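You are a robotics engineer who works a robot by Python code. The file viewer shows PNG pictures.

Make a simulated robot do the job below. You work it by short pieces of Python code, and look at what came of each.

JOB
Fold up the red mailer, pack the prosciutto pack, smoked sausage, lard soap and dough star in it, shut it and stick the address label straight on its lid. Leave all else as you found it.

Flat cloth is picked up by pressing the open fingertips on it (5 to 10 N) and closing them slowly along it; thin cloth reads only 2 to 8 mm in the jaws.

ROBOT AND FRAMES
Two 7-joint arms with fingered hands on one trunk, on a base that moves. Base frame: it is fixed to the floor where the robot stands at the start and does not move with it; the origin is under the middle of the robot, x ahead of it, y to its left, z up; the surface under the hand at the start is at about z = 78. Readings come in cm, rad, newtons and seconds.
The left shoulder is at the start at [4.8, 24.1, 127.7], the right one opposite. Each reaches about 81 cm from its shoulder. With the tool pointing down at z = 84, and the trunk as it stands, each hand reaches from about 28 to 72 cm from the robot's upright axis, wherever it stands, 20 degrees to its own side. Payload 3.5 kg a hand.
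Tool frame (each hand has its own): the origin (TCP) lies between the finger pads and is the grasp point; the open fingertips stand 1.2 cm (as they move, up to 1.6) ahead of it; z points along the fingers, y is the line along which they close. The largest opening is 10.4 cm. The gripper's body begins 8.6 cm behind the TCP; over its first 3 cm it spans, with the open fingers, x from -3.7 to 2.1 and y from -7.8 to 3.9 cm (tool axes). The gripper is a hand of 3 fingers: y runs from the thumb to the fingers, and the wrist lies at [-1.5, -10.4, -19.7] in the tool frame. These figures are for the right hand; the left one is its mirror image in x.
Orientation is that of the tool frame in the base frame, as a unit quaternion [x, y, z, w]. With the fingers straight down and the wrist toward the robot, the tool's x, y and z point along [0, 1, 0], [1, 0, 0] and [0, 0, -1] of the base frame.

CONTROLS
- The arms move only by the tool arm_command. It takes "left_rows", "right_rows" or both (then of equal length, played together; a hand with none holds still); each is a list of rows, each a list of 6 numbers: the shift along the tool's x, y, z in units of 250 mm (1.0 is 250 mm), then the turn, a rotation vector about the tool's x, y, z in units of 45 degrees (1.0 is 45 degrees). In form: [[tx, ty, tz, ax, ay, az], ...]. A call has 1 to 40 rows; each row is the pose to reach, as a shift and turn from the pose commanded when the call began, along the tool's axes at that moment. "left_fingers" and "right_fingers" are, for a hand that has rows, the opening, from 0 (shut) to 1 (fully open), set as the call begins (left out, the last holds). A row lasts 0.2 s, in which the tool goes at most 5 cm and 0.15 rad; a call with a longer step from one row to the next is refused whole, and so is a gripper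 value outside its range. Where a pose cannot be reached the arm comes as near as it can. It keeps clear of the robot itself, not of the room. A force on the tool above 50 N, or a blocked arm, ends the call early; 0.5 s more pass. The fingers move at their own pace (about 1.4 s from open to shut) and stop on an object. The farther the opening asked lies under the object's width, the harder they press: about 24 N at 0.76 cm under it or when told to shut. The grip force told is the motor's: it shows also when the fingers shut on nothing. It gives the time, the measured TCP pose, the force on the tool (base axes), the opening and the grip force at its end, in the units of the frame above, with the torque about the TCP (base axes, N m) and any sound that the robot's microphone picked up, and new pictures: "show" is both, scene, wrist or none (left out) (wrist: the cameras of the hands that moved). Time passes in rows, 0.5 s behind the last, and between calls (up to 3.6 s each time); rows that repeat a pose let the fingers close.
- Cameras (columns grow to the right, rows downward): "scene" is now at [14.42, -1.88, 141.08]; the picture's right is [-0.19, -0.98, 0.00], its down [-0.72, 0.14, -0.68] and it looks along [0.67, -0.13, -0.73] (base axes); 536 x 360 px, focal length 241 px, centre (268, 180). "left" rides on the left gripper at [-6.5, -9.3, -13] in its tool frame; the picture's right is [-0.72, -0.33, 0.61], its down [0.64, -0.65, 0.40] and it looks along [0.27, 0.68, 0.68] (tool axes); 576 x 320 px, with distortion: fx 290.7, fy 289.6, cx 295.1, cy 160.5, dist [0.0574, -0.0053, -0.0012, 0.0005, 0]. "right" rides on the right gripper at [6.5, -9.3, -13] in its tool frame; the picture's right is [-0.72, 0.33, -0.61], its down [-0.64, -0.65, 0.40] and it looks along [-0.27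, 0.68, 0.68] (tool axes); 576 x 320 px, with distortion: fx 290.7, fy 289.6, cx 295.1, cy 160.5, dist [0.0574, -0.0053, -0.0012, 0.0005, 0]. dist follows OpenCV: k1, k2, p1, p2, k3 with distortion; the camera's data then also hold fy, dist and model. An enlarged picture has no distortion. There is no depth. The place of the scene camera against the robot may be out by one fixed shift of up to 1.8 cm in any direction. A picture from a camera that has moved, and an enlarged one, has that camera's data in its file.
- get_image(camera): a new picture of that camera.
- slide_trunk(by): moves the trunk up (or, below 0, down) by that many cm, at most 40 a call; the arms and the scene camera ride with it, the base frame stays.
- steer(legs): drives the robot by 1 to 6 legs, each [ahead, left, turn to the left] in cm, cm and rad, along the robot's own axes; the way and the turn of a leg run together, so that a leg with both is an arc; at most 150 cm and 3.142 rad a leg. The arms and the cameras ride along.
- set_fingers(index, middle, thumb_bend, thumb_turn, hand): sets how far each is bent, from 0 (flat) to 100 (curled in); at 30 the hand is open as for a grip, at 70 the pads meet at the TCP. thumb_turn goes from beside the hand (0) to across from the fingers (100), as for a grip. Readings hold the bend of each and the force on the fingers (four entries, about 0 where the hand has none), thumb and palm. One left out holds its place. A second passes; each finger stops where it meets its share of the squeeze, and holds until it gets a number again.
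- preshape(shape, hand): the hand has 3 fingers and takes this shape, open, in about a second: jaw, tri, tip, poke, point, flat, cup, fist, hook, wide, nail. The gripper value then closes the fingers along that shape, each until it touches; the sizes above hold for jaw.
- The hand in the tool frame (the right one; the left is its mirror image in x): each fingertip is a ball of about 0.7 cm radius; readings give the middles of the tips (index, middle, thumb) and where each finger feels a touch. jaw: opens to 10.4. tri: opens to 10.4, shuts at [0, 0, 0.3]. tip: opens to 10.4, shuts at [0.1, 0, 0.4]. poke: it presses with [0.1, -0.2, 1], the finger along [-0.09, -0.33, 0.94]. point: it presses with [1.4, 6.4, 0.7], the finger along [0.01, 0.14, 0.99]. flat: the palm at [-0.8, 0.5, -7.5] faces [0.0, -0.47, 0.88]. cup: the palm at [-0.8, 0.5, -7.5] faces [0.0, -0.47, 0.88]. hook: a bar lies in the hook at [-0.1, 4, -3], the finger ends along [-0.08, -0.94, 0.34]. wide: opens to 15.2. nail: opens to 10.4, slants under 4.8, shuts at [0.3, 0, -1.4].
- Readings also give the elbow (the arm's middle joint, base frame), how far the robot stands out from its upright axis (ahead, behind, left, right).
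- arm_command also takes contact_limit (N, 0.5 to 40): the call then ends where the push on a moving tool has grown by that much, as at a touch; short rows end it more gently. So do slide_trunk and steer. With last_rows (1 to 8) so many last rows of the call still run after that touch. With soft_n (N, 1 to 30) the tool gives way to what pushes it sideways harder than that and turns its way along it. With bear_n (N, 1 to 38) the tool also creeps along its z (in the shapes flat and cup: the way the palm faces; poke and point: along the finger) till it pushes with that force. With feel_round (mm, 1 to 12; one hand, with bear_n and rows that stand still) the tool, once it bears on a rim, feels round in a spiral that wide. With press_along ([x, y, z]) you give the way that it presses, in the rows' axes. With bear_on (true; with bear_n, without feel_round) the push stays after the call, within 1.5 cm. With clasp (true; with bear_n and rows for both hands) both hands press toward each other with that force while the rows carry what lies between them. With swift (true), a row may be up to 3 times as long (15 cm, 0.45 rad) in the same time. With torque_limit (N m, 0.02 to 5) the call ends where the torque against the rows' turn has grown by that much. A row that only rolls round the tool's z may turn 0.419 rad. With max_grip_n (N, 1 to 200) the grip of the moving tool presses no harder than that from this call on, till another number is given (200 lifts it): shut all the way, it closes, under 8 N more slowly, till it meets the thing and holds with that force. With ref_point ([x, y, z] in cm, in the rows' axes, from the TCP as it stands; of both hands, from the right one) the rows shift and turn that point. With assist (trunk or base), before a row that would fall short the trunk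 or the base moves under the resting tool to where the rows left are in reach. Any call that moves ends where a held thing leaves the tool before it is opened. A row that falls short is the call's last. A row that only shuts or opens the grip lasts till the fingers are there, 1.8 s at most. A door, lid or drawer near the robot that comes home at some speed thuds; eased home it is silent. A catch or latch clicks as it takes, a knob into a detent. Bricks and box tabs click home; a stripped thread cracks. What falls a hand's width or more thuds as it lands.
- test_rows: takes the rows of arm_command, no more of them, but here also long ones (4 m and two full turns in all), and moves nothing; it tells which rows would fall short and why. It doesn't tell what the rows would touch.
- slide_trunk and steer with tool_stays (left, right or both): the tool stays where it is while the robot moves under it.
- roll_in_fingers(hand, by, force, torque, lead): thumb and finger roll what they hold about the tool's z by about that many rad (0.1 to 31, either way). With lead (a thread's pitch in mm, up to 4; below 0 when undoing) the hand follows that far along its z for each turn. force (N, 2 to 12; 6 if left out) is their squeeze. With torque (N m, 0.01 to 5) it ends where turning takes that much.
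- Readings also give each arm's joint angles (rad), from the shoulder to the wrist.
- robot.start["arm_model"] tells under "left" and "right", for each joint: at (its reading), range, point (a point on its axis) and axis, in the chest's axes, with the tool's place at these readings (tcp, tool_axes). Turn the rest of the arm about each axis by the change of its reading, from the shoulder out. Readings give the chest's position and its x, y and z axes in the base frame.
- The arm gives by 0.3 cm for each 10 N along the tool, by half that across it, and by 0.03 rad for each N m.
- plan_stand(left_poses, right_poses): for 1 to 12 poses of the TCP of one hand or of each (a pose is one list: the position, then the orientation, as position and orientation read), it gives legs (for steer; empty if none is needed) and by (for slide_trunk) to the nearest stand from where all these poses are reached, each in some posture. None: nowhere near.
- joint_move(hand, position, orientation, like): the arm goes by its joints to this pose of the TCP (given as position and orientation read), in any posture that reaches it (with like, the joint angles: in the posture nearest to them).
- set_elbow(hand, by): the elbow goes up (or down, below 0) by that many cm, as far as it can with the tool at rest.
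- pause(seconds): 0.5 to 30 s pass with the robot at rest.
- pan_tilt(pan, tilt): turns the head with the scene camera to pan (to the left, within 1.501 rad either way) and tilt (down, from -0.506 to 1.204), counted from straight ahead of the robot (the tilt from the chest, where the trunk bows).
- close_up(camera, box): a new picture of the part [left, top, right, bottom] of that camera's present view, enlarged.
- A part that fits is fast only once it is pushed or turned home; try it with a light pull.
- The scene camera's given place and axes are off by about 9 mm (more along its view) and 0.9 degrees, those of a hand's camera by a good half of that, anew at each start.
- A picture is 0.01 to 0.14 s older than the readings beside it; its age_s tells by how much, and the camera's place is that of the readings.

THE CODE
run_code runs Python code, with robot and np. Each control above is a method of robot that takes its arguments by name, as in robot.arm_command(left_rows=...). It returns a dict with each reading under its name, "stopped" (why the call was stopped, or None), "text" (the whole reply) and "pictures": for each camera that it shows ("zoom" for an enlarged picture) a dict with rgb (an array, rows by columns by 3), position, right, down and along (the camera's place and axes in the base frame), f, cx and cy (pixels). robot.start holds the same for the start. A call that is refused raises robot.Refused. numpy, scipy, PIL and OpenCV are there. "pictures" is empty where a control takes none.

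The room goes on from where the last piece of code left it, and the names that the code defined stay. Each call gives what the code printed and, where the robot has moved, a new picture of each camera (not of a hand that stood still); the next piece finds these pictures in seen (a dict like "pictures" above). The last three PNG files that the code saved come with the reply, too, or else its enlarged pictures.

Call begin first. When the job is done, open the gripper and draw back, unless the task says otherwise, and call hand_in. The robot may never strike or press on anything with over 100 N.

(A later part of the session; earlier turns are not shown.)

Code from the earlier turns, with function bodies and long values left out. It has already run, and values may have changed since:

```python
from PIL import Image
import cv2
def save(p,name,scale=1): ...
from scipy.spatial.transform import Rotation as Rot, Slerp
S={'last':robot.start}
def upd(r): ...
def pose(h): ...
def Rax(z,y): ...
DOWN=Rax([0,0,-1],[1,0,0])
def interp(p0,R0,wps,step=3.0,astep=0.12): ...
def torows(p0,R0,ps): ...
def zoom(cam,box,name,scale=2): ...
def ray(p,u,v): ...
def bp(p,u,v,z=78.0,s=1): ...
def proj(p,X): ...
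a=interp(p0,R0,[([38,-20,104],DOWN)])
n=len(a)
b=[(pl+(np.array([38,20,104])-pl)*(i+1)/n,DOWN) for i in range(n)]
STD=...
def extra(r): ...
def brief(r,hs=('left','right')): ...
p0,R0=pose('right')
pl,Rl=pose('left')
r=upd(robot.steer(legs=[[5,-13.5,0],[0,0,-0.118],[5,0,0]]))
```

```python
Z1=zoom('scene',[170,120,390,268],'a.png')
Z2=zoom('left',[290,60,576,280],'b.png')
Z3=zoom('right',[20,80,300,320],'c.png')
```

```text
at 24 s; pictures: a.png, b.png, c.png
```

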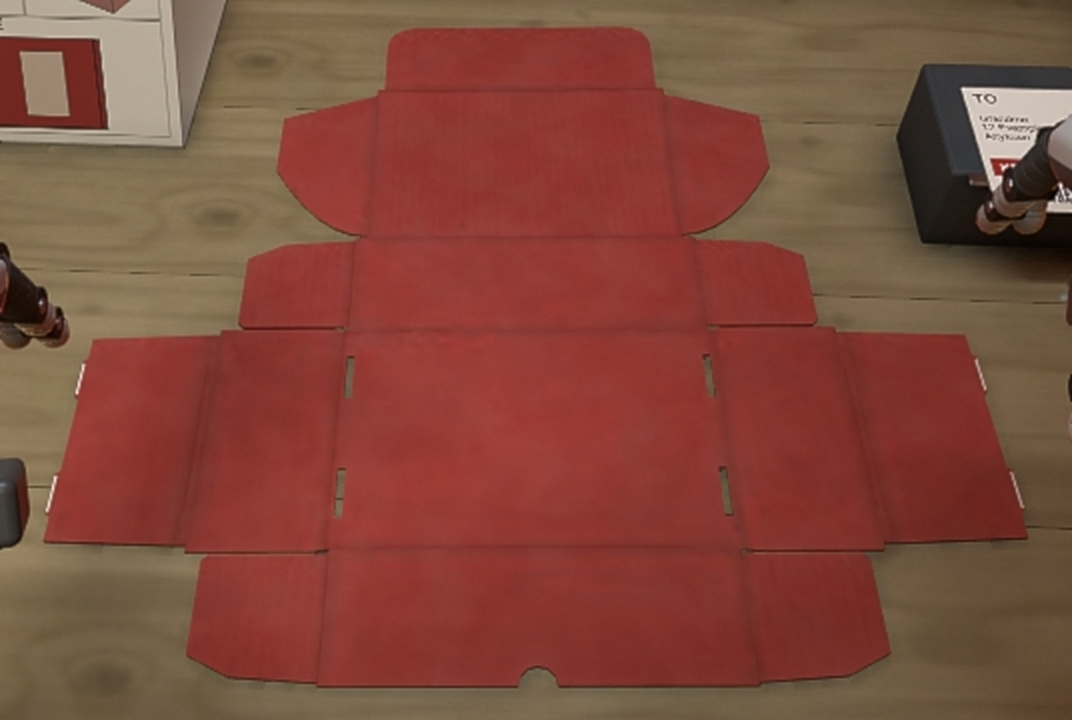

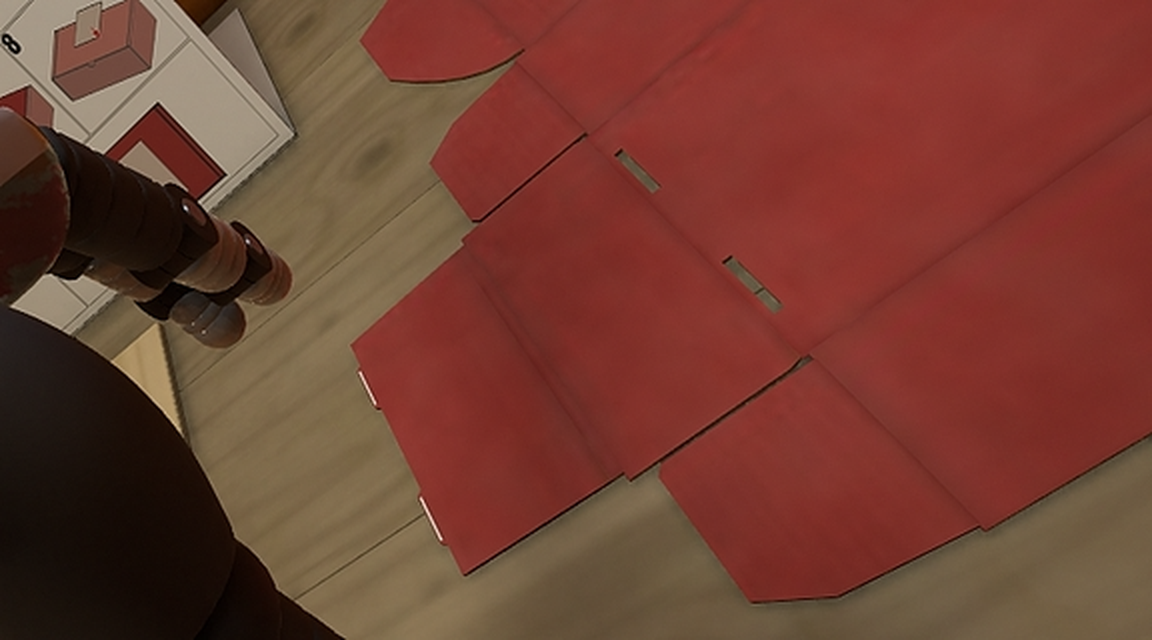

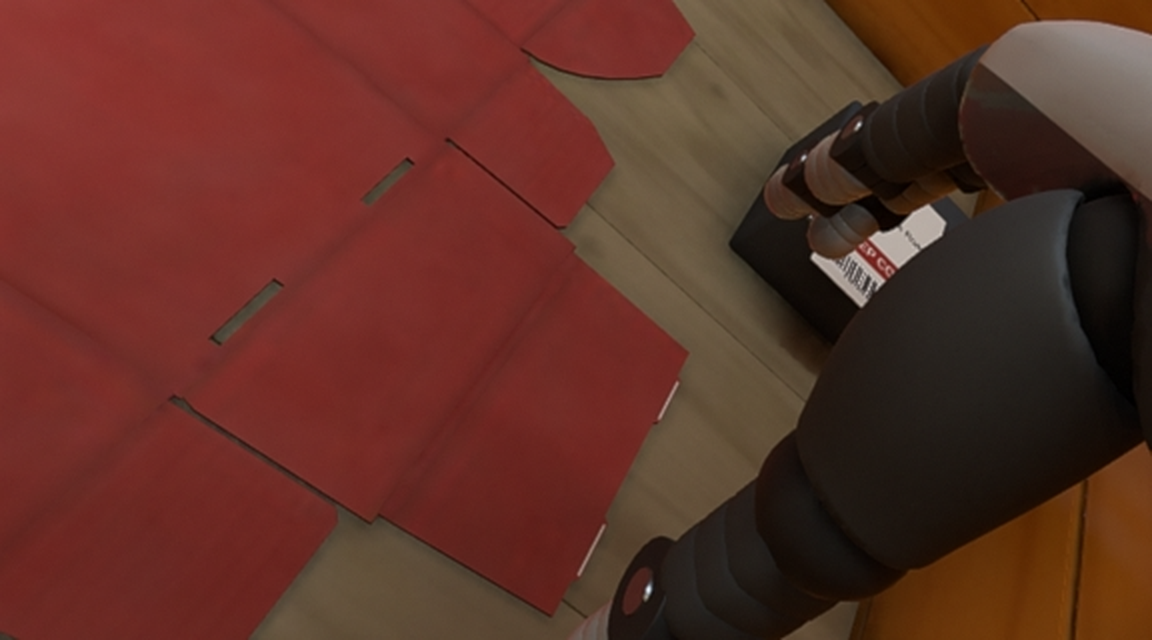

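```python
def tri(obs):
    A=np.zeros((3,3)); b=np.zeros(3); rs=[]
    for p,u,v in obs:
        o,d=ray(p,u,v); M=np.eye(3)-np.outer(d,d); A+=M; b+=M@o; rs.append((o,M))
    X=np.linalg.solve(A,b); return X,[float(np.round(np.linalg.norm(M@(X-o)),2)) for o,M in rs]
L={'slotB_far':((351,355),(619,151)),'slotF_near':((338,518),(776,311)),'cornerF':((326,550),(808,357)),'cornerB':((343,328),(586,134)),'sideF':((185,552),(630,480)),'sideB':((222,331),(463,240)),'inF':((44,542),(466,574)),'inB':((93,339),(352,345)),'frontL':((317,686),(985,530)),'earF2':((187,655),(751,602)),'earB':((247,258),(430,163)),'dust':((277,171),(390,80)),'dust1':((285,118),(360,40))}
for k,(a,b) in L.items(): print('L',k,*tri([(Z1,a[0]/2,a[1]/2),(Z2,b[0]/2,b[1]/2)]))
Rr={'slotB_far':((706,354),(410,160)),'slotF_near':((729,516),(215,343)),'cornerF':((745,549),(173,398)),'cornerB':((712,326),(447,140)),'sideF':((884,550),(371,523)),'sideB':((835,328),(574,246)),'inF':((1027,539),(553,614)),'inB':((965,335),(688,352)),'earB':((804,255),(614,164)),'dust':((769,167),(661,76)),'dust1':((759,115),(694,35))}
for k,(a,b) in Rr.items(): print('R',k,*tri([(Z1,a[0]/2,a[1]/2),(Z3,b[0]/2,b[1]/2)]))
```

```text
L slotB_far [ 77.58 -18.75  73.55] [0.54, 0.54]
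L slotF_near [ 64.35 -17.05  74.43] [0.8, 0.8]
L cornerF [ 61.29 -16.22  76.16] [0.94, 0.94]
L cornerB [ 79.71 -18.36  74.03] [0.48, 0.48]
L sideF [63.02 -7.42 74.63] [0.95, 0.95]
L sideB [84.28 -8.99 69.61] [0.13, 0.13]
L inF [ 51.1   -7.59 101.34] [0.79, 0.79]
L inB [88.34  2.38 65.32] [0.37, 0.37]
L frontL [ 52.35 -15.29  78.72] [1.05, 1.05]
L earF2 [54.5  -8.52 80.05] [1.03, 1.03]
L earB [ 89.1  -11.22  72.17] [0.1, 0.1]
L dust [ 96.77 -13.7   73.6 ] [0.0, 0.0]
L dust1 [102.03 -14.49  74.33] [0.02, 0.02]
R slotB_far [ 69.55 -41.01  80.31] [1.03, 1.03]
R slotF_near [ 57.99 -39.57  81.74] [0.89, 0.89]
R cornerF [ 55.61 -39.71  82.66] [0.86, 0.86]
R cornerB [ 71.58 -41.81  80.37] [1.04, 1.04]
R sideF [ 54.3  -46.67  83.94] [0.79, 0.79]
R sideB [ 70.32 -49.46  80.64] [1.05, 1.05]
R inF [ 53.12 -52.63  86.9 ] [0.49, 0.49]
R inB [ 65.65 -54.82  85.48] [1.06, 1.06]
R earB [ 78.27 -50.05  78.23] [1.09, 1.09]
R dust [ 88.88 -50.67  76.16] [1.03, 1.03]
R dust1 [ 95.09 -51.56  75.73] [1.0, 1.0]
at 24 s; pictures: none, as the robot has not moved
```

```python
WO=np.array([68.0,-29.5,78.0]); WR=Rot.from_euler('z',-0.118)
def w2b(p): return WO+WR.apply(np.array(p,float))
def b2w(p): return WR.inv().apply(np.array(p,float)-WO)
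def wpose(h):
    p,R=pose(h); return b2w(p),WR.inv()*R
CMD={}
def resync(h=None):
    for k in ([h] if h else ['left','right']): CMD[k]=wpose(k)
resync()
def ori(yaw=0,pitch=0,roll=0,spin=0):
    # fingers down, wrist toward robot; pitch>0 tips fingers forward; roll>0 tips fingers to the left; then yaw about the vertical
    return Rot.from_euler('z',yaw,degrees=True)*Rot.from_euler('x',roll,degrees=True)*Rot.from_euler('y',-pitch,degrees=True)*DOWN*Rot.from_euler('z',spin,degrees=True)
def st(r=None,hs=('left','right')):
    r=r or S['last']
    print('t',r.get('t'),'stopped:',r.get('stopped'))
    for h in hs:
        p,R=wpose(h); L=S['last']
        e=np.degrees((CMD[h][1].inv()*R).magnitude())
        print(' ',h[0],p,'dp',p-CMD[h][0],'da %.1f'%e,'F',WR.inv().apply(L[h+'_force']).round(1),'w',L[h+'_width'],'g',L[h+'_gripper_force'],'ff',L[h+'_finger forces'],'elb',b2w(L[h+'_elbow']).round(0))
    for l in r['text'].split('\n'):
        if not l.startswith(STD+('stops so far',)): print('  >>',l)
def plan(left=None,right=None,step=3.0,astep=0.12,hold=0):
    P={}
    for h,w in (('left',left),('right',right)):
        if w is not None: P[h]=w
    n=max(len(w) for w in P.values()); out={h:[] for h in P}; cur={h:CMD[h] for h in P}
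    for i in range(n):
        seg={}; m=1
        for h,w in P.items():
            q,Q=w[min(i,len(w)-1)]; p,R=cur[h]
            q=p if q is None else np.array(q,float); Q=R if Q is None else Q
            seg[h]=(q,Q); m=max(m,int(np.ceil(np.linalg.norm(q-p)/step-1e-6)),int(np.ceil((R.inv()*Q).magnitude()/astep-1e-6)))
        for h in P:
            p,R=cur[h]; q,Q=seg[h]; rv=(R.inv()*Q).as_rotvec()
            for k in range(1,m+1): out[h].append((p+(q-p)*k/m,R*Rot.from_rotvec(rv*k/m)))
            cur[h]=seg[h]
    for h in P: out[h]+= [out[h][-1]]*hold
    return out
def test(left=None,right=None,step=4.5,astep=0.14):
    out=plan(left,right,step,astep)
    kw={h+'_rows':torows(*CMD[h],ps if len(ps)<=40 else [ps[int(round(i))] for i in np.linspace(0,len(ps)-1,40)]) for h,ps in out.items()}
    t=robot.test_rows(**kw)['text']; return '\n'.join(l for l in t.split('\n') if 'fingertips at the last' not in l)
class Halt(Exception): pass
def mv(left=None,right=None,step=3.0,astep=0.12,hold=0,check=True,quiet=False,okstop=False,**kw):
    out=plan(left,right,step,astep,hold); n=len(next(iter(out.values())))
    if check:
        t=test(left,right)
        if not t.startswith('every row is in reach'): print(t); raise Halt('not in reach')
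    for s in range(0,n,40):
        rows={h+'_rows':torows(*CMD[h],ps[s:s+40]) for h,ps in out.items()}
        r=upd(robot.arm_command(**rows,**kw))
        for h,ps in out.items(): CMD[h]=ps[s:s+40][-1]
        bad=r['stopped'] is not None or 'out of reach' in r['text'] or 'short' in r['text']
        if bad or 'bear_n' in kw or 'soft_n' in kw:
            for h in out:
                p,R=wpose(h)
                if 'commanded pose is now the measured' in r['text'] or 'soft_n' in kw: CMD[h]=(p,R)
                elif 'bear_n' in kw:
                    F=WR.inv().apply(S['last'][h+'_force']); CMD[h]=(p-0.03*F*np.array([.5,.5,1]),CMD[h][1])
                else: CMD[h]=(p,R)
        if bad: break
    if not quiet or bad: st(r,tuple(out))
    if bad and not okstop: raise Halt('stopped')
    return r
def grab(cam):
    p=robot.get_image(camera=cam)['pictures'][cam]; return p
CAL=[]
def snap(h):
    p=grab(h); CAL.append((h,p,pose(h))); return p
st()
snap('right'); snap('left'); CAL.append(('scene',grab('scene'),None))
for p,R in [([-14,-14,20],ori(25,0)),([-16,-8,14],ori(35,10)),([-10,-6,22],ori(10,-10))]:
    mv(right=[(p,R)]); snap('right')
def sheet(ps,name,cols=2):
    ims=[np.asarray(p['rgb'] if isinstance(p,dict) else p).astype(np.uint8) for p in ps]; H=max(i.shape[0] for i in ims); Wd=max(i.shape[1] for i in ims)
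    rows=(len(ims)+cols-1)//cols; M=np.zeros((rows*H,cols*Wd,3),np.uint8)
    for k,i in enumerate(ims): M[(k//cols)*H:(k//cols)*H+i.shape[0],(k%cols)*Wd:(k%cols)*Wd+i.shape[1]]=i
    Image.fromarray(M).save(name)
sheet([c[1] for c in CAL[3:]],'a.png')
```

```text
t 24.0 stopped: None
  l [-15.57  22.64  22.06] dp [0. 0. 0.] da 0.0 F [-0.9  0.9  0.2] w 10.39 g 0.0 ff [0.0, 0.0, 0.0, 0.0, 0.0, 0.0] elb [-42.  34.  21.]
  r [ -9.51 -21.84  22.09] dp [0. 0. 0.] da 0.0 F [ 0.8 -0.8 -0.1] w 10.38 g 0.1 ff [0.0, 0.0, 0.1, 0.0, 0.0, 0.0] elb [-39. -27.  21.]
t 25.2 stopped: None
  r [-13.85 -13.91  20.06] dp [0.15 0.09 0.06] da 0.3 F [ 0.3  0.7 -0.1] w 10.38 g 0.0 ff [0.0, 0.0, 0.0, 0.1, 0.0, 0.0] elb [-42. -28.  21.]
t 26.3 stopped: None
  r [-16.03  -7.96  14.04] dp [-0.03  0.04  0.04] da 0.4 F [-0.1 -0.1 -0.1] w 10.36 g 0.1 ff [0.0, 0.0, 0.0, 0.1, 0.0, 0.0] elb [-50. -27.  20.]
t 28.0 stopped: None
  r [-9.97 -5.99 21.99] dp [ 0.03  0.01 -0.01] da 0.2 F [0.8 0.3 0.2] w 10.36 g 0.1 ff [0.1, 0.1, 0.1, 0.0, 0.1, 0.1] elb [-31. -23.  24.]
at 28 s; pictures: scene, right, a.png
```

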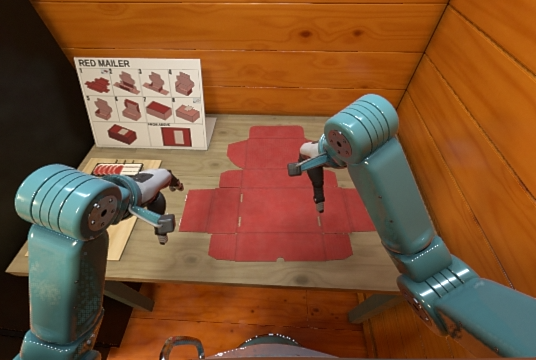

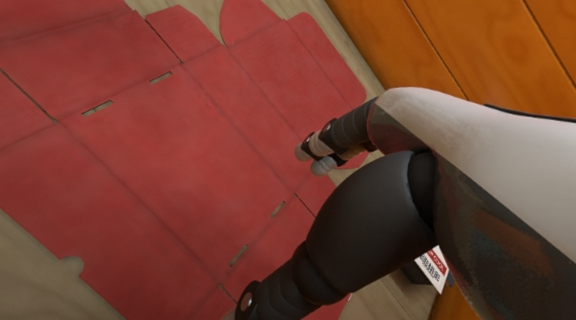

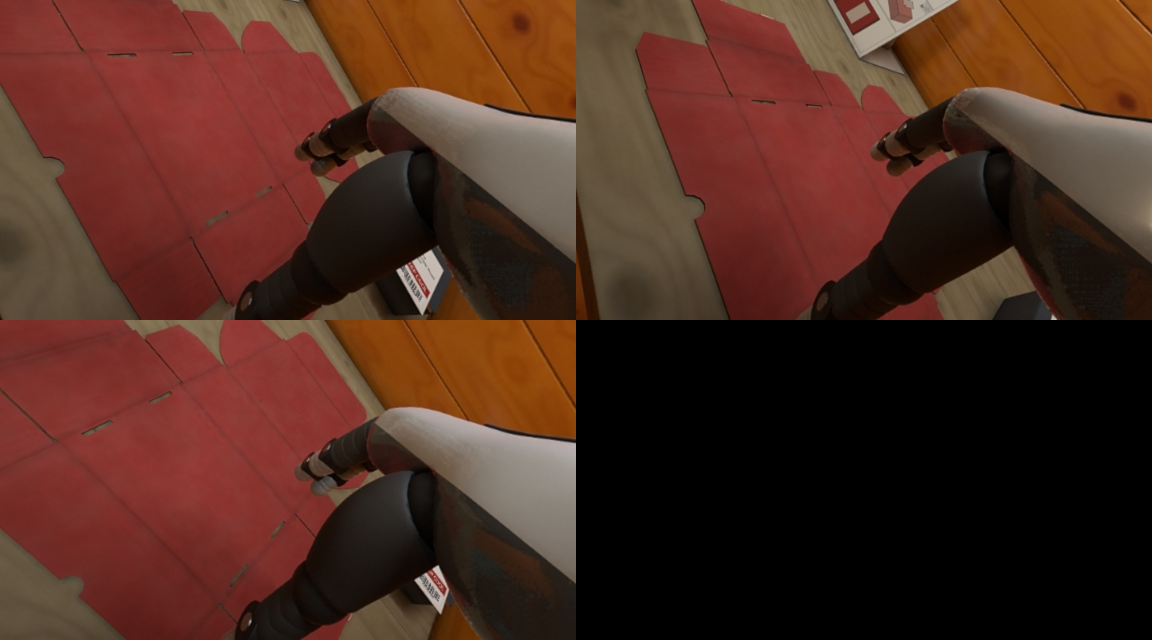

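```python
for p,R in [([-8,-22,14],ori(-20,0)),([-8,-24,22],ori(0,0))]:
    mv(right=[(p,R)]); snap('right')
for p,R in [([-14,14,20],ori(-25,0)),([-16,8,14],ori(-35,10)),([-10,6,22],ori(-10,-10)),([-8,22,14],ori(20,0)),([-8,24,22],ori(0,0))]:
    mv(left=[(p,R)]); snap('left')
CAL.append(('scene',grab('scene'),None))
CAL.append(('scene',Z1,None))
RES=0.1
def ortho(p,xr=(-26,46),yr=(-48,48),z=0.2,res=RES):
    xs=np.arange(xr[1],xr[0],-res); ys=np.arange(yr[1],yr[0],-res)
    X,Y=np.meshgrid(xs,ys,indexing='ij'); P=w2b(np.c_[X.ravel(),Y.ravel(),np.full(X.size,z)])
    uv,ok=projN(p,P)
    mx=uv[:,0].reshape(X.shape).astype(np.float32); my=uv[:,1].reshape(X.shape).astype(np.float32)
    mx[~ok.reshape(X.shape)]=-10
    return cv2.remap(np.asarray(p['rgb']).astype(np.uint8),mx-0.5,my-0.5,cv2.INTER_CUBIC)
def projN(p,P):
    d=np.atleast_2d(P)-p['position']; c=np.c_[d@p['right'],d@p['down'],d@p['along']]
    ok=c[:,2]>1; zc=np.where(ok,c[:,2],1); x=c[:,0]/zc; y=c[:,1]/zc
    if p.get('dist') is not None:
        k1,k2,p1,p2,k3=p['dist']; r2=x*x+y*y; ok&=r2<2; f=1+k1*r2+k2*r2*r2+k3*r2**3
        x,y=x*f+2*p1*x*y+p2*(r2+2*x*x),y*f+p1*(r2+2*y*y)+2*p2*x*y
    return np.c_[p['cx']+p['f']*x,p['cy']+p.get('fy',p['f'])*y],ok
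O=[ortho(c[1]) for c in CAL]
print([c[0] for c in CAL])
sheet([cv2.resize(o,None,fx=.4,fy=.4,interpolation=cv2.INTER_AREA) for o in O],'a.png',4)
```

```text
t 29.8 stopped: None
  r [ -8.01 -22.11  13.89] dp [-0.01 -0.11 -0.11] da 0.2 F [ 0.7 -0.8  0.1] w 10.36 g 0.1 ff [0.0, 0.0, 0.0, 0.0, 0.0, 0.0] elb [-41. -32.  22.]
t 30.7 stopped: None
  r [ -7.89 -24.22  21.97] dp [ 0.11 -0.22 -0.03] da 0.3 F [ 1.  -0.1  0.2] w 10.36 g 0.0 ff [0.1, 0.0, 0.0, 0.0, 0.0, 0.0] elb [-38. -37.  26.]
t 31.9 stopped: None
  l [-13.95  14.05  19.97] dp [ 0.05  0.05 -0.03] da 0.5 F [ 0.4 -0.6 -0.1] w 10.39 g 0.1 ff [0.0, 0.1, 0.1, 0.0, 0.0, 0.0] elb [-39.  34.  21.]
t 32.9 stopped: None
  l [-15.98   7.99  13.89] dp [ 0.02 -0.01 -0.11] da 0.3 F [0.2 0.8 0.4] w 10.39 g 0.0 ff [0.1, 0.0, 0.0, 0.0, 0.0, 0.0] elb [-46.  34.  20.]
t 34.4 stopped: None
  l [-9.89  6.   22.1 ] dp [ 0.11 -0.    0.1 ] da 0.3 F [-0.1  0.9  0.3] w 10.39 g 0.1 ff [0.1, 0.0, 0.1, 0.1, 0.0, 0.0] elb [-29.  27.  26.]
t 36.1 stopped: None
  l [-8.01 22.05 13.9 ] dp [-0.01  0.05 -0.1 ] da 0.3 F [-0.3 -0.   0.6] w 10.39 g 0.0 ff [0.1, 0.1, 0.0, 0.1, 0.0, 0.0] elb [-36.  39.  24.]
t 37.2 stopped: None
  l [-7.85 23.93 21.92] dp [ 0.15 -0.07 -0.08] da 0.2 F [0.7 0.4 0.3] w 10.39 g 0.1 ff [0.1, 0.0, 0.0, 0.1, 0.1, 0.1] elb [-35.  43.  28.]
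['right', 'left', 'scene', 'right', 'right', 'right', 'right', 'right', 'left', 'left', 'left', 'left', 'left', 'scene', 'scene']
at 37 s; pictures: scene, right, left, a.png
```

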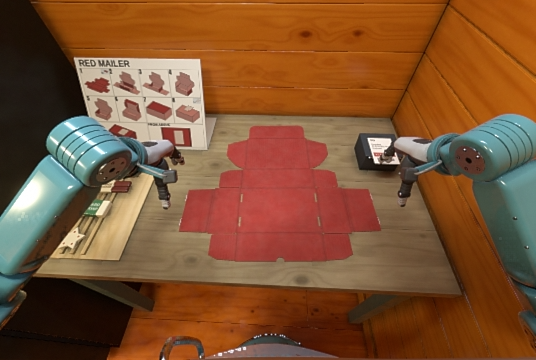

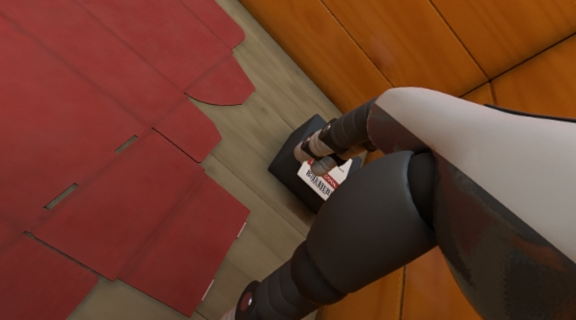

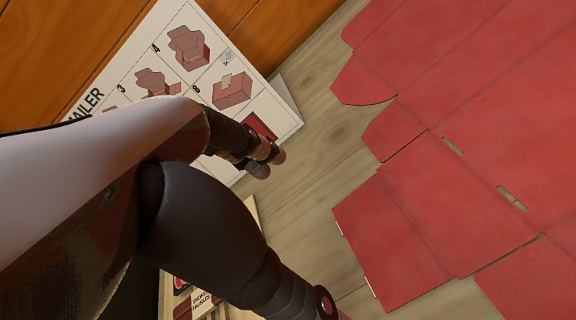

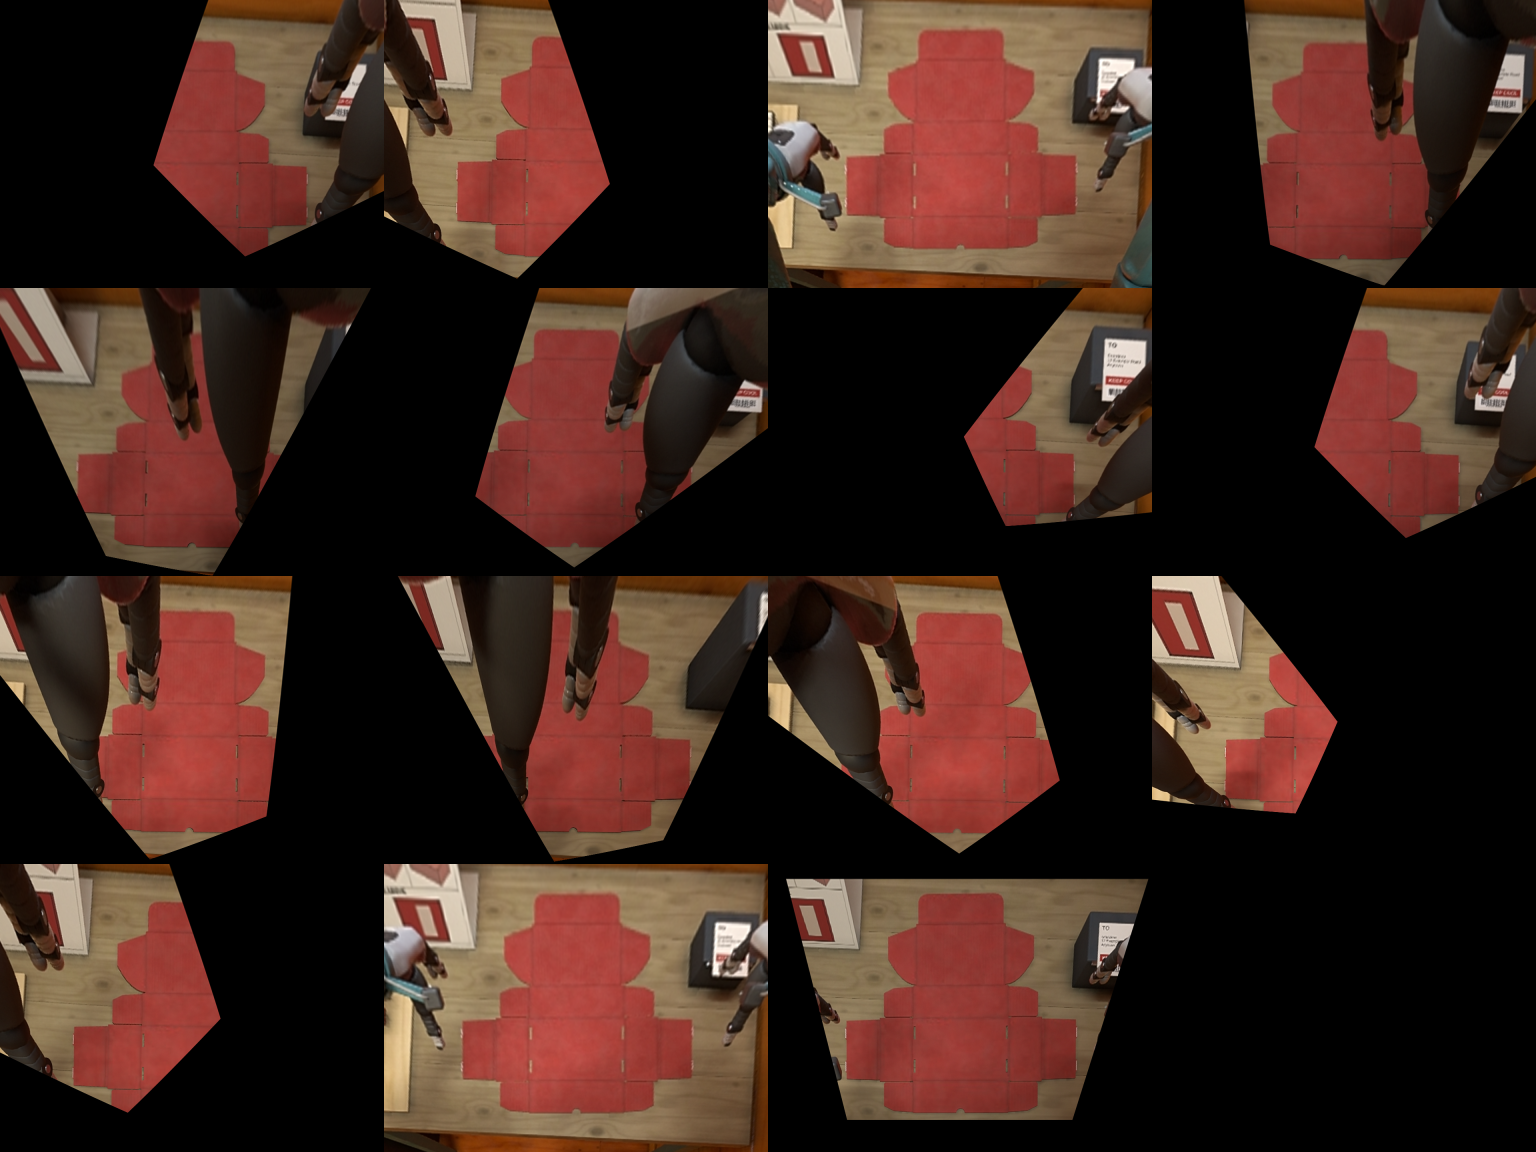

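```python
from scipy.optimize import least_squares
r=upd(robot.set_elbow(hand='right',by=-6)); st(r,('right',))
def redness(o):
    o=o.astype(np.float32); return np.clip(((o[...,0]-o[...,1])/(o[...,0]+o[...,1]+5)-0.12)/0.25,0,1).astype(np.float32)
RD=[redness(o) for o in O]
def o2w(c,r_): return np.array([46-r_*RES,48-c*RES,0.2])
ref=RD[14]
cs=cv2.goodFeaturesToTrack(cv2.GaussianBlur(ref,(0,0),1.5),80,0.02,14,blockSize=11)[:,0]
cs=[c for c in cs if abs(o2w(*c)[1])<31 and o2w(*c)[0]<42 and not(o2w(*c)[0]>22 and o2w(*c)[1]>18) and not (o2w(*c)[0]>8 and abs(o2w(*c)[1])>22)]
obs=[]; hw=11; sw=32
for j,(c,r_) in enumerate(cs):
    c=int(c); r_=int(r_); T=ref[r_-hw:r_+hw+1,c-hw:c+hw+1]
    for i in range(len(CAL)):
        A=RD[i][r_-hw-sw:r_+hw+sw+1,c-hw-sw:c+hw+sw+1]
        if A.shape!=(2*(hw+sw)+1,)*2: continue
        m=cv2.matchTemplate(A,T,cv2.TM_CCOEFF_NORMED); _,mx,_,(a,b)=cv2.minMaxLoc(m)
        if mx<0.88 or a in(0,2*sw) or b in (0,2*sw): continue
        cc,rr=c+a-sw,r_+b-sw
        if (O[i][rr-hw:rr+hw+1,cc-hw:cc+hw+1].max(2)<8).any(): continue
        da=0.5*(m[b,a-1]-m[b,a+1])/(m[b,a-1]-2*m[b,a]+m[b,a+1]); db=0.5*(m[b-1,a]-m[b+1,a])/(m[b-1,a]-2*m[b,a]+m[b+1,a])
        obs.append((i,j,projN(CAL[i][1],w2b(o2w(cc+da,rr+db)))[0][0]))
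print(len(cs),len(obs),[sum(o[0]==i for o in obs) for i in range(len(CAL))])
def corr(p,x):
    M=np.c_[p['right'],p['down'],p['along']]; q=dict(p); q['position']=np.array(p['position'])+M@x[:3]
    M2=M@Rot.from_rotvec(x[3:6]).as_matrix(); q['right'],q['down'],q['along']=M2.T; return q
ci={'right':0,'left':1,'scene':2}
X0=np.array([w2b(o2w(int(c),int(r_))) for c,r_ in cs])
byi={i:[(j,uv) for (k,j,uv) in obs if k==i] for i in range(len(CAL))}
def res(x,raw=False):
    X=x[18:].reshape(-1,3); out=[]
    for i,l in byi.items():
        if not l: continue
        p=corr(CAL[i][1],x[6*ci[CAL[i][0]]:][:6]); uv,_=projN(p,X[[j for j,_ in l]])
        out.append(((uv-np.array([u for _,u in l]))*(290/p['f'] if p['f']>300 else 1)).ravel()/0.6)
    if raw: return out
    pr=np.r_[x[:18]/np.array([.35,.35,.35,.006,.006,.006]*2+[.7,.7,1.0,.011,.011,.011]),(X-X0).ravel()/5]
    return np.concatenate(out+[pr])
sol=least_squares(res,np.r_[np.zeros(18),X0.ravel()],loss='soft_l1')
sol=least_squares(res,sol.x,loss='cauchy')
print(np.round(sol.x[:18].reshape(3,6),4).tolist()); print([float(np.round(np.median(np.abs(a))*0.6,2)) for a in res(sol.x,True)])
Xs=sol.x[18:].reshape(-1,3)
for j in np.lexsort((b2w(Xs)[:,1].round(0),b2w(Xs)[:,0].round(0))): print(b2w(Xs[j]),sum(o[1]==j for o in obs))
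```

```text
t 38.6 stopped: None
  r [ -7.89 -24.24  21.94] dp [ 0.11 -0.24 -0.06] da 0.3 F [-0.5 -0.8 -1. ] w 10.36 g 0.0 ff [0.0, 0.1, 0.0, 0.0, 0.0, 0.0] elb [-38. -25.  21.]
49 367 [20, 20, 45, 24, 17, 22, 17, 15, 26, 20, 19, 15, 18, 42, 47]
[[0.5553, 0.0404, 0.2754, 0.0076, -0.0007, 0.0032], [0.0993, -0.6919, -0.2131, -0.0068, 0.003, -0.0022], [0.2589, -0.0611, -2.1353, -0.0165, -0.0057, 0.0112]]
[0.28, 0.33, 0.12, 0.23, 0.27, 0.25, 0.37, 0.28, 0.24, 0.27, 0.42, 0.2, 0.22, 0.14, 0.11]
[-17.82  -1.18   0.29] 9
[-17.78   1.51   0.31] 9
[-17.89  11.96   0.37] 6
[-16.01  19.36   0.41] 5
[-12.13 -20.49   1.26] 8
[-11.48 -26.71 -12.58] 5
[-10.26 -12.27   0.32] 4
[-10.13  12.45   0.45] 4
[-10.43  19.8    0.41] 8
[-9.92 29.08 -1.23] 1
[ -8.97 -28.9   -0.39] 3
[ -8.25 -28.66   1.79] 6
[ -7.88 -11.48   0.43] 11
[-7.76 11.82  0.29] 11
[-8.48 29.15 -0.51] 4
[-7.46 29.22  0.58] 5
[ -5.28 -28.97   0.53] 6
[ -5.03 -11.6    0.34] 11
[-4.72 11.83  0.23] 12
[-4.82 29.22  0.4 ] 6
[-4.88 31.71  0.  ] 1
[  0.49 -11.59   0.37] 11
[  0.51 -29.03   0.35] 9
[  0.87 -28.03   3.86] 8
[ 0.8  11.77  0.23] 11
[ 0.96 29.18  0.4 ] 8
[  3.24 -11.62   0.3 ] 11
[ 3.59 11.76  0.24] 11
[ 3.57 29.19  0.34] 7
[  4.59 -28.54   0.31] 7
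[ 5.05 28.63  0.37] 7
[  6.2  -19.63   0.36] 11
[  5.68 -12.31   0.42] 3
[ 6.05 12.5   0.21] 3
[ 5.63 31.46 -0.12] 2
[ 6.51 19.76  0.33] 10
[ 11.8  -19.01   0.36] 10
[11.85 19.08  0.46] 10
[ 13.75 -12.11   0.37] 9
[14.1  12.3   0.28] 9
[ 16.9  -18.88   0.23] 10
[ 20.41 -18.2    0.37] 9
[20.83 18.22  0.2 ] 10
[ 25.66 -17.99   0.4 ] 8
[25.83 17.86  0.37] 8
[ 28.57 -11.8    0.24] 8
[28.84 11.57  0.17] 7
[ 35.69 -10.15   0.35] 8
[35.93  9.89  0.24] 7
at 39 s; pictures: scene
```

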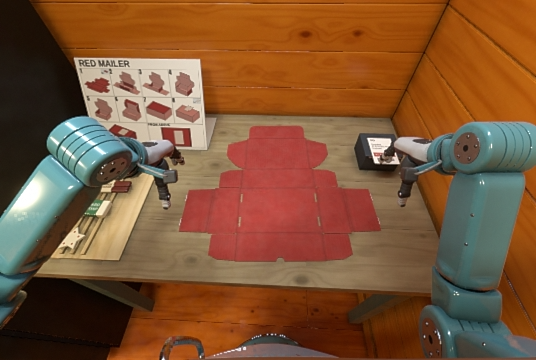

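```python
CX={k:sol.x[6*i:6*i+6].copy() for k,i in ci.items()}
def cgrab(cam): return corr(grab(cam),CX[cam])
def czoom(cam,box,name=None,scale=2):
    p=robot.close_up(camera=cam,box=[float(b) for b in box])['pictures']['zoom']; p=corr(p,CX[cam])
    if name: save(p,name,scale)
    return p
def gridortho(p,xr,yr,z,res,name,g=2):
    o=ortho(p,xr,yr,z,res).copy()
    for x in range(int(np.ceil(xr[0])),int(xr[1])+1):
        if x%g==0:
            r_=int(round((xr[1]-x)/res)); cv2.putText(o,str(x),(2,r_+4),0,0.4,(255,255,0),1)
            for y in range(int(np.ceil(yr[0])),int(yr[1])+1):
                if y%g==0: cv2.circle(o,(int(round((yr[1]-y)/res)),r_),1,(0,255,255) if x and y else (255,255,255),-1)
    for y in range(int(np.ceil(yr[0])),int(yr[1])+1):
        if y%g==0: cv2.putText(o,str(y),(int(round((yr[1]-y)/res))-8,12),0,0.4,(255,255,0),1)
    Image.fromarray(o).save(name); return o
pz=czoom('scene',[170,120,390,285])
o=gridortho(pz,(-26,38),(-32,32),0.3,0.05,'a.png')
```

```text
at 39 s; pictures: a.png
```

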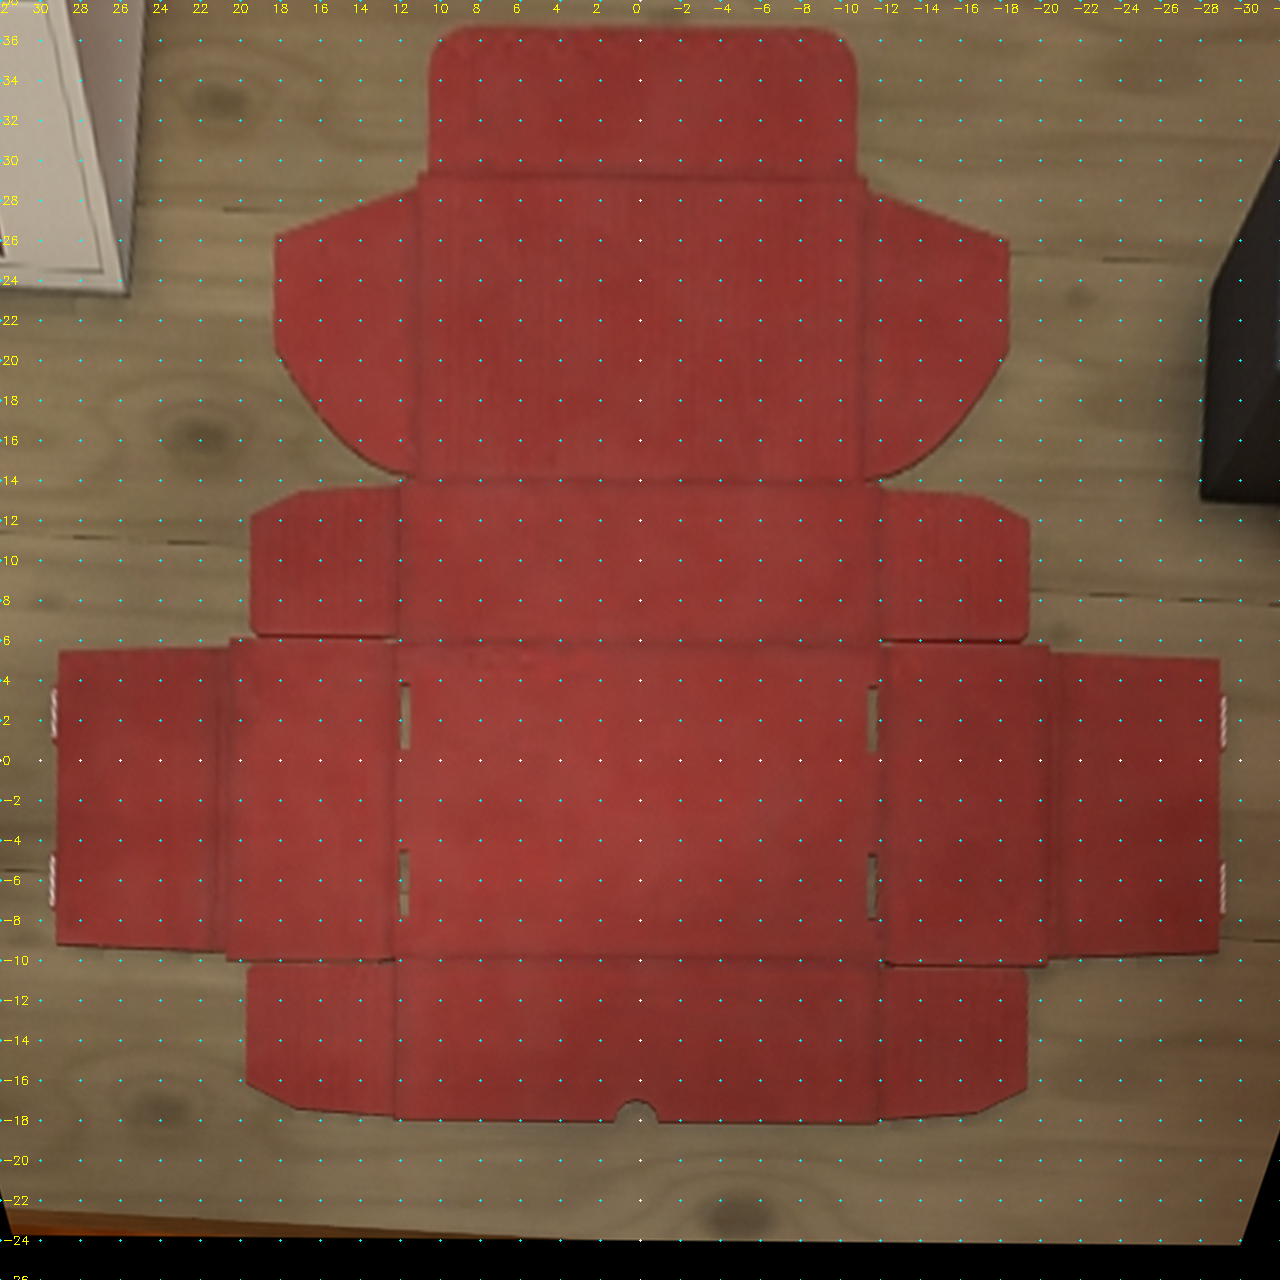

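```python
def reframe(dx,dy,dyaw_deg):
    global WO,WR
    old={h:(w2b(CMD[h][0]),WR*CMD[h][1]) for h in CMD}
    WO=w2b([dx,dy,0]); WR=WR*Rot.from_euler('z',dyaw_deg,degrees=True)
    for h in old: CMD[h]=(b2w(old[h][0]),WR.inv()*old[h][1])
reframe(-2.05,0.1,-0.42); resync()
mv(right=[([-6,-8,16],ori(0,0))])
mv(right=[([-2,-4,16],ori(45,0,0))])
def tips(h):
    p,R=wpose(h); return p+R.apply(np.array(S['last'][h+'_fingertips']))
def zoomat(cam,Xw,half,name=None,scale=2):
    p=cgrab(cam); uv=projN(p,w2b(Xw))[0][0]; H,Wd=p['rgb'].shape[:2]; hy=half*H/Wd
    u=np.clip(uv[0],half,Wd-half); v=np.clip(uv[1],hy,H-hy)
    return czoom(cam,[u-half,v-hy,u+half,v+hy],name,scale)
def fing(h,val,**kw):
    return mv(**{h:[(None,None)]},hold=1,check=False,quiet=True,**{h+'_fingers':val},**kw)
ims=[]
for sh,val in [('nail',0.4),('nail',0.0),('poke',None),('point',None),('flat',None),('hook',None)]:
    r=upd(robot.preshape(shape=sh,hand='right'))
    if val is not None: r=fing('right',val); r=upd(robot.pause(seconds=0.7))
    print(sh,val,r['right_fingertips'],r['right_bend'],r['right_width'])
    ims.append(zoomat('scene',[-4,-6,21],60))
sheet(ims,'a.png',3)
```

```text
t 40.3 stopped: None
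  r [-6.   -7.65 16.15] dp [0.   0.35 0.15] da 0.2 F [0.1 0.8 0.8] w 10.36 g 0.0 ff [0.1, 0.0, 0.0, 0.0, 0.0, 0.1] elb [-34. -26.  22.]
t 42.0 stopped: None
  r [-2.17 -3.73 16.01] dp [-0.17  0.27  0.01] da 0.5 F [-0.6 -0.1  0.6] w 10.36 g 0.0 ff [0.0, 0.0, 0.1, 0.0, 0.1, 0.0] elb [-29. -29.  26.]
nail 0.4 [[0.16, 2.79, -1.4], [-0.88, -0.34, -4.78], [0.12, -2.85, -1.48]] [64.0, 93.0, 42.0, 100.0] 4.15
nail 0.0 [[0.29, 1.64, -1.32], [-0.88, -0.34, -4.78], [0.14, -2.77, -1.48]] [72.0, 93.0, 42.0, 100.0] 2.93
poke None [[0.15, 0.78, 0.43], [-0.97, -0.34, -4.5], [1.11, 0.13, -3.73]] [65.0, 92.0, 100.0, 94.0] 0.0
point None [[1.28, 6.22, 0.08], [-0.91, -0.88, -5.24], [1.87, 3.42, -2.83]] [26.0, 96.0, 97.0, 59.0] 0.0
flat None [[1.08, 9.13, -1.87], [-1.04, 10.06, -1.34], [4.15, 5.54, -4.71]] [3.0, 5.0, 33.0, 20.0] 0.0
hook None [[0.79, 3.36, -1.6], [-1.05, 3.92, -0.93], [4.78, 4.92, -4.26]] [58.0, 50.0, 78.0, 13.0] 4.0
at 58 s; pictures: scene, right, a.png
```

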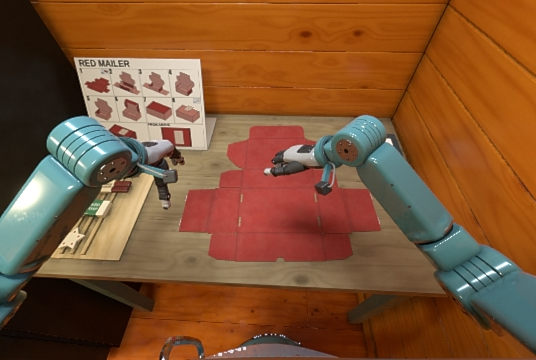

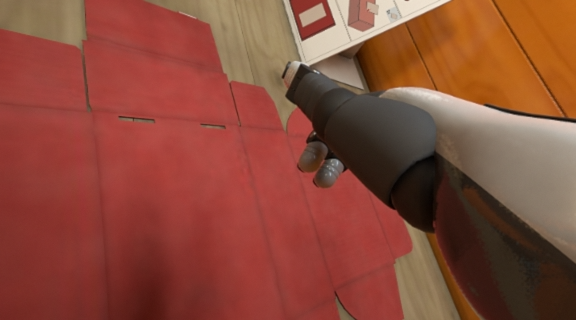

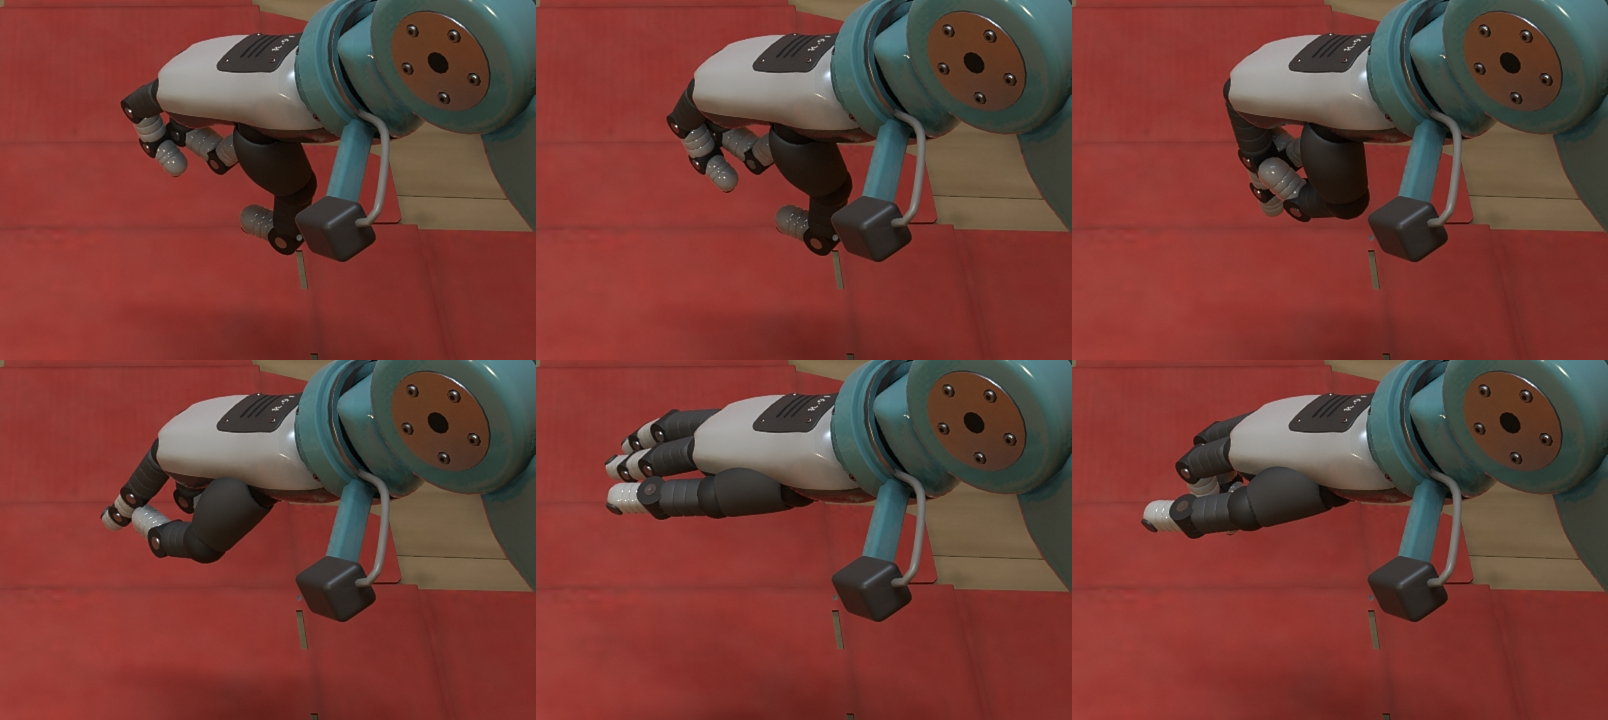

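```python
r=upd(robot.preshape(shape='nail',hand='right')); r=fing('right',0.4); r=upd(robot.pause(seconds=1)); print(r['right_fingertips'],r['right_bend'],r['right_width'])
mv(right=[([-4,-2,12],ori(20,0,0))])
mv(left=[([-8,16,12],ori(-80,20,0))])
print(tips('right'))
zoomat('left',tips('right')[[0,2]].mean(0),60,'a.png')
zoomat('right',tips('right')[[0,2]].mean(0),100,'b.png')
```

```text
[[0.14, 2.8, -1.39], [-0.88, -0.36, -4.7], [0.04, -2.85, -1.42]] [64.0, 93.0, 42.0, 100.0] 4.27
t 62.7 stopped: None
  r [-4.18 -1.78 12.01] dp [-0.18  0.22  0.01] da 0.5 F [-0.4  1.2 -0.4] w 4.27 g 0.0 ff [0.1, 0.0, 0.0, 0.0, 0.0, 0.1] elb [-32. -26.  23.]
t 65.9 stopped: None
  l [-8.09 16.03 12.15] dp [-0.09  0.03  0.15] da 0.4 F [-0.4  0.1 -1. ] w 10.39 g 0.1 ff [0.1, 0.0, 0.1, 0.0, 0.0, 0.0] elb [-35.  45.  29.]
[[-1.62 -0.67 13.4 ]
 [-4.2  -2.73 16.72]
 [-6.88 -2.73 13.45]]
at 66 s; pictures: scene, right, left, a.png, b.png
```

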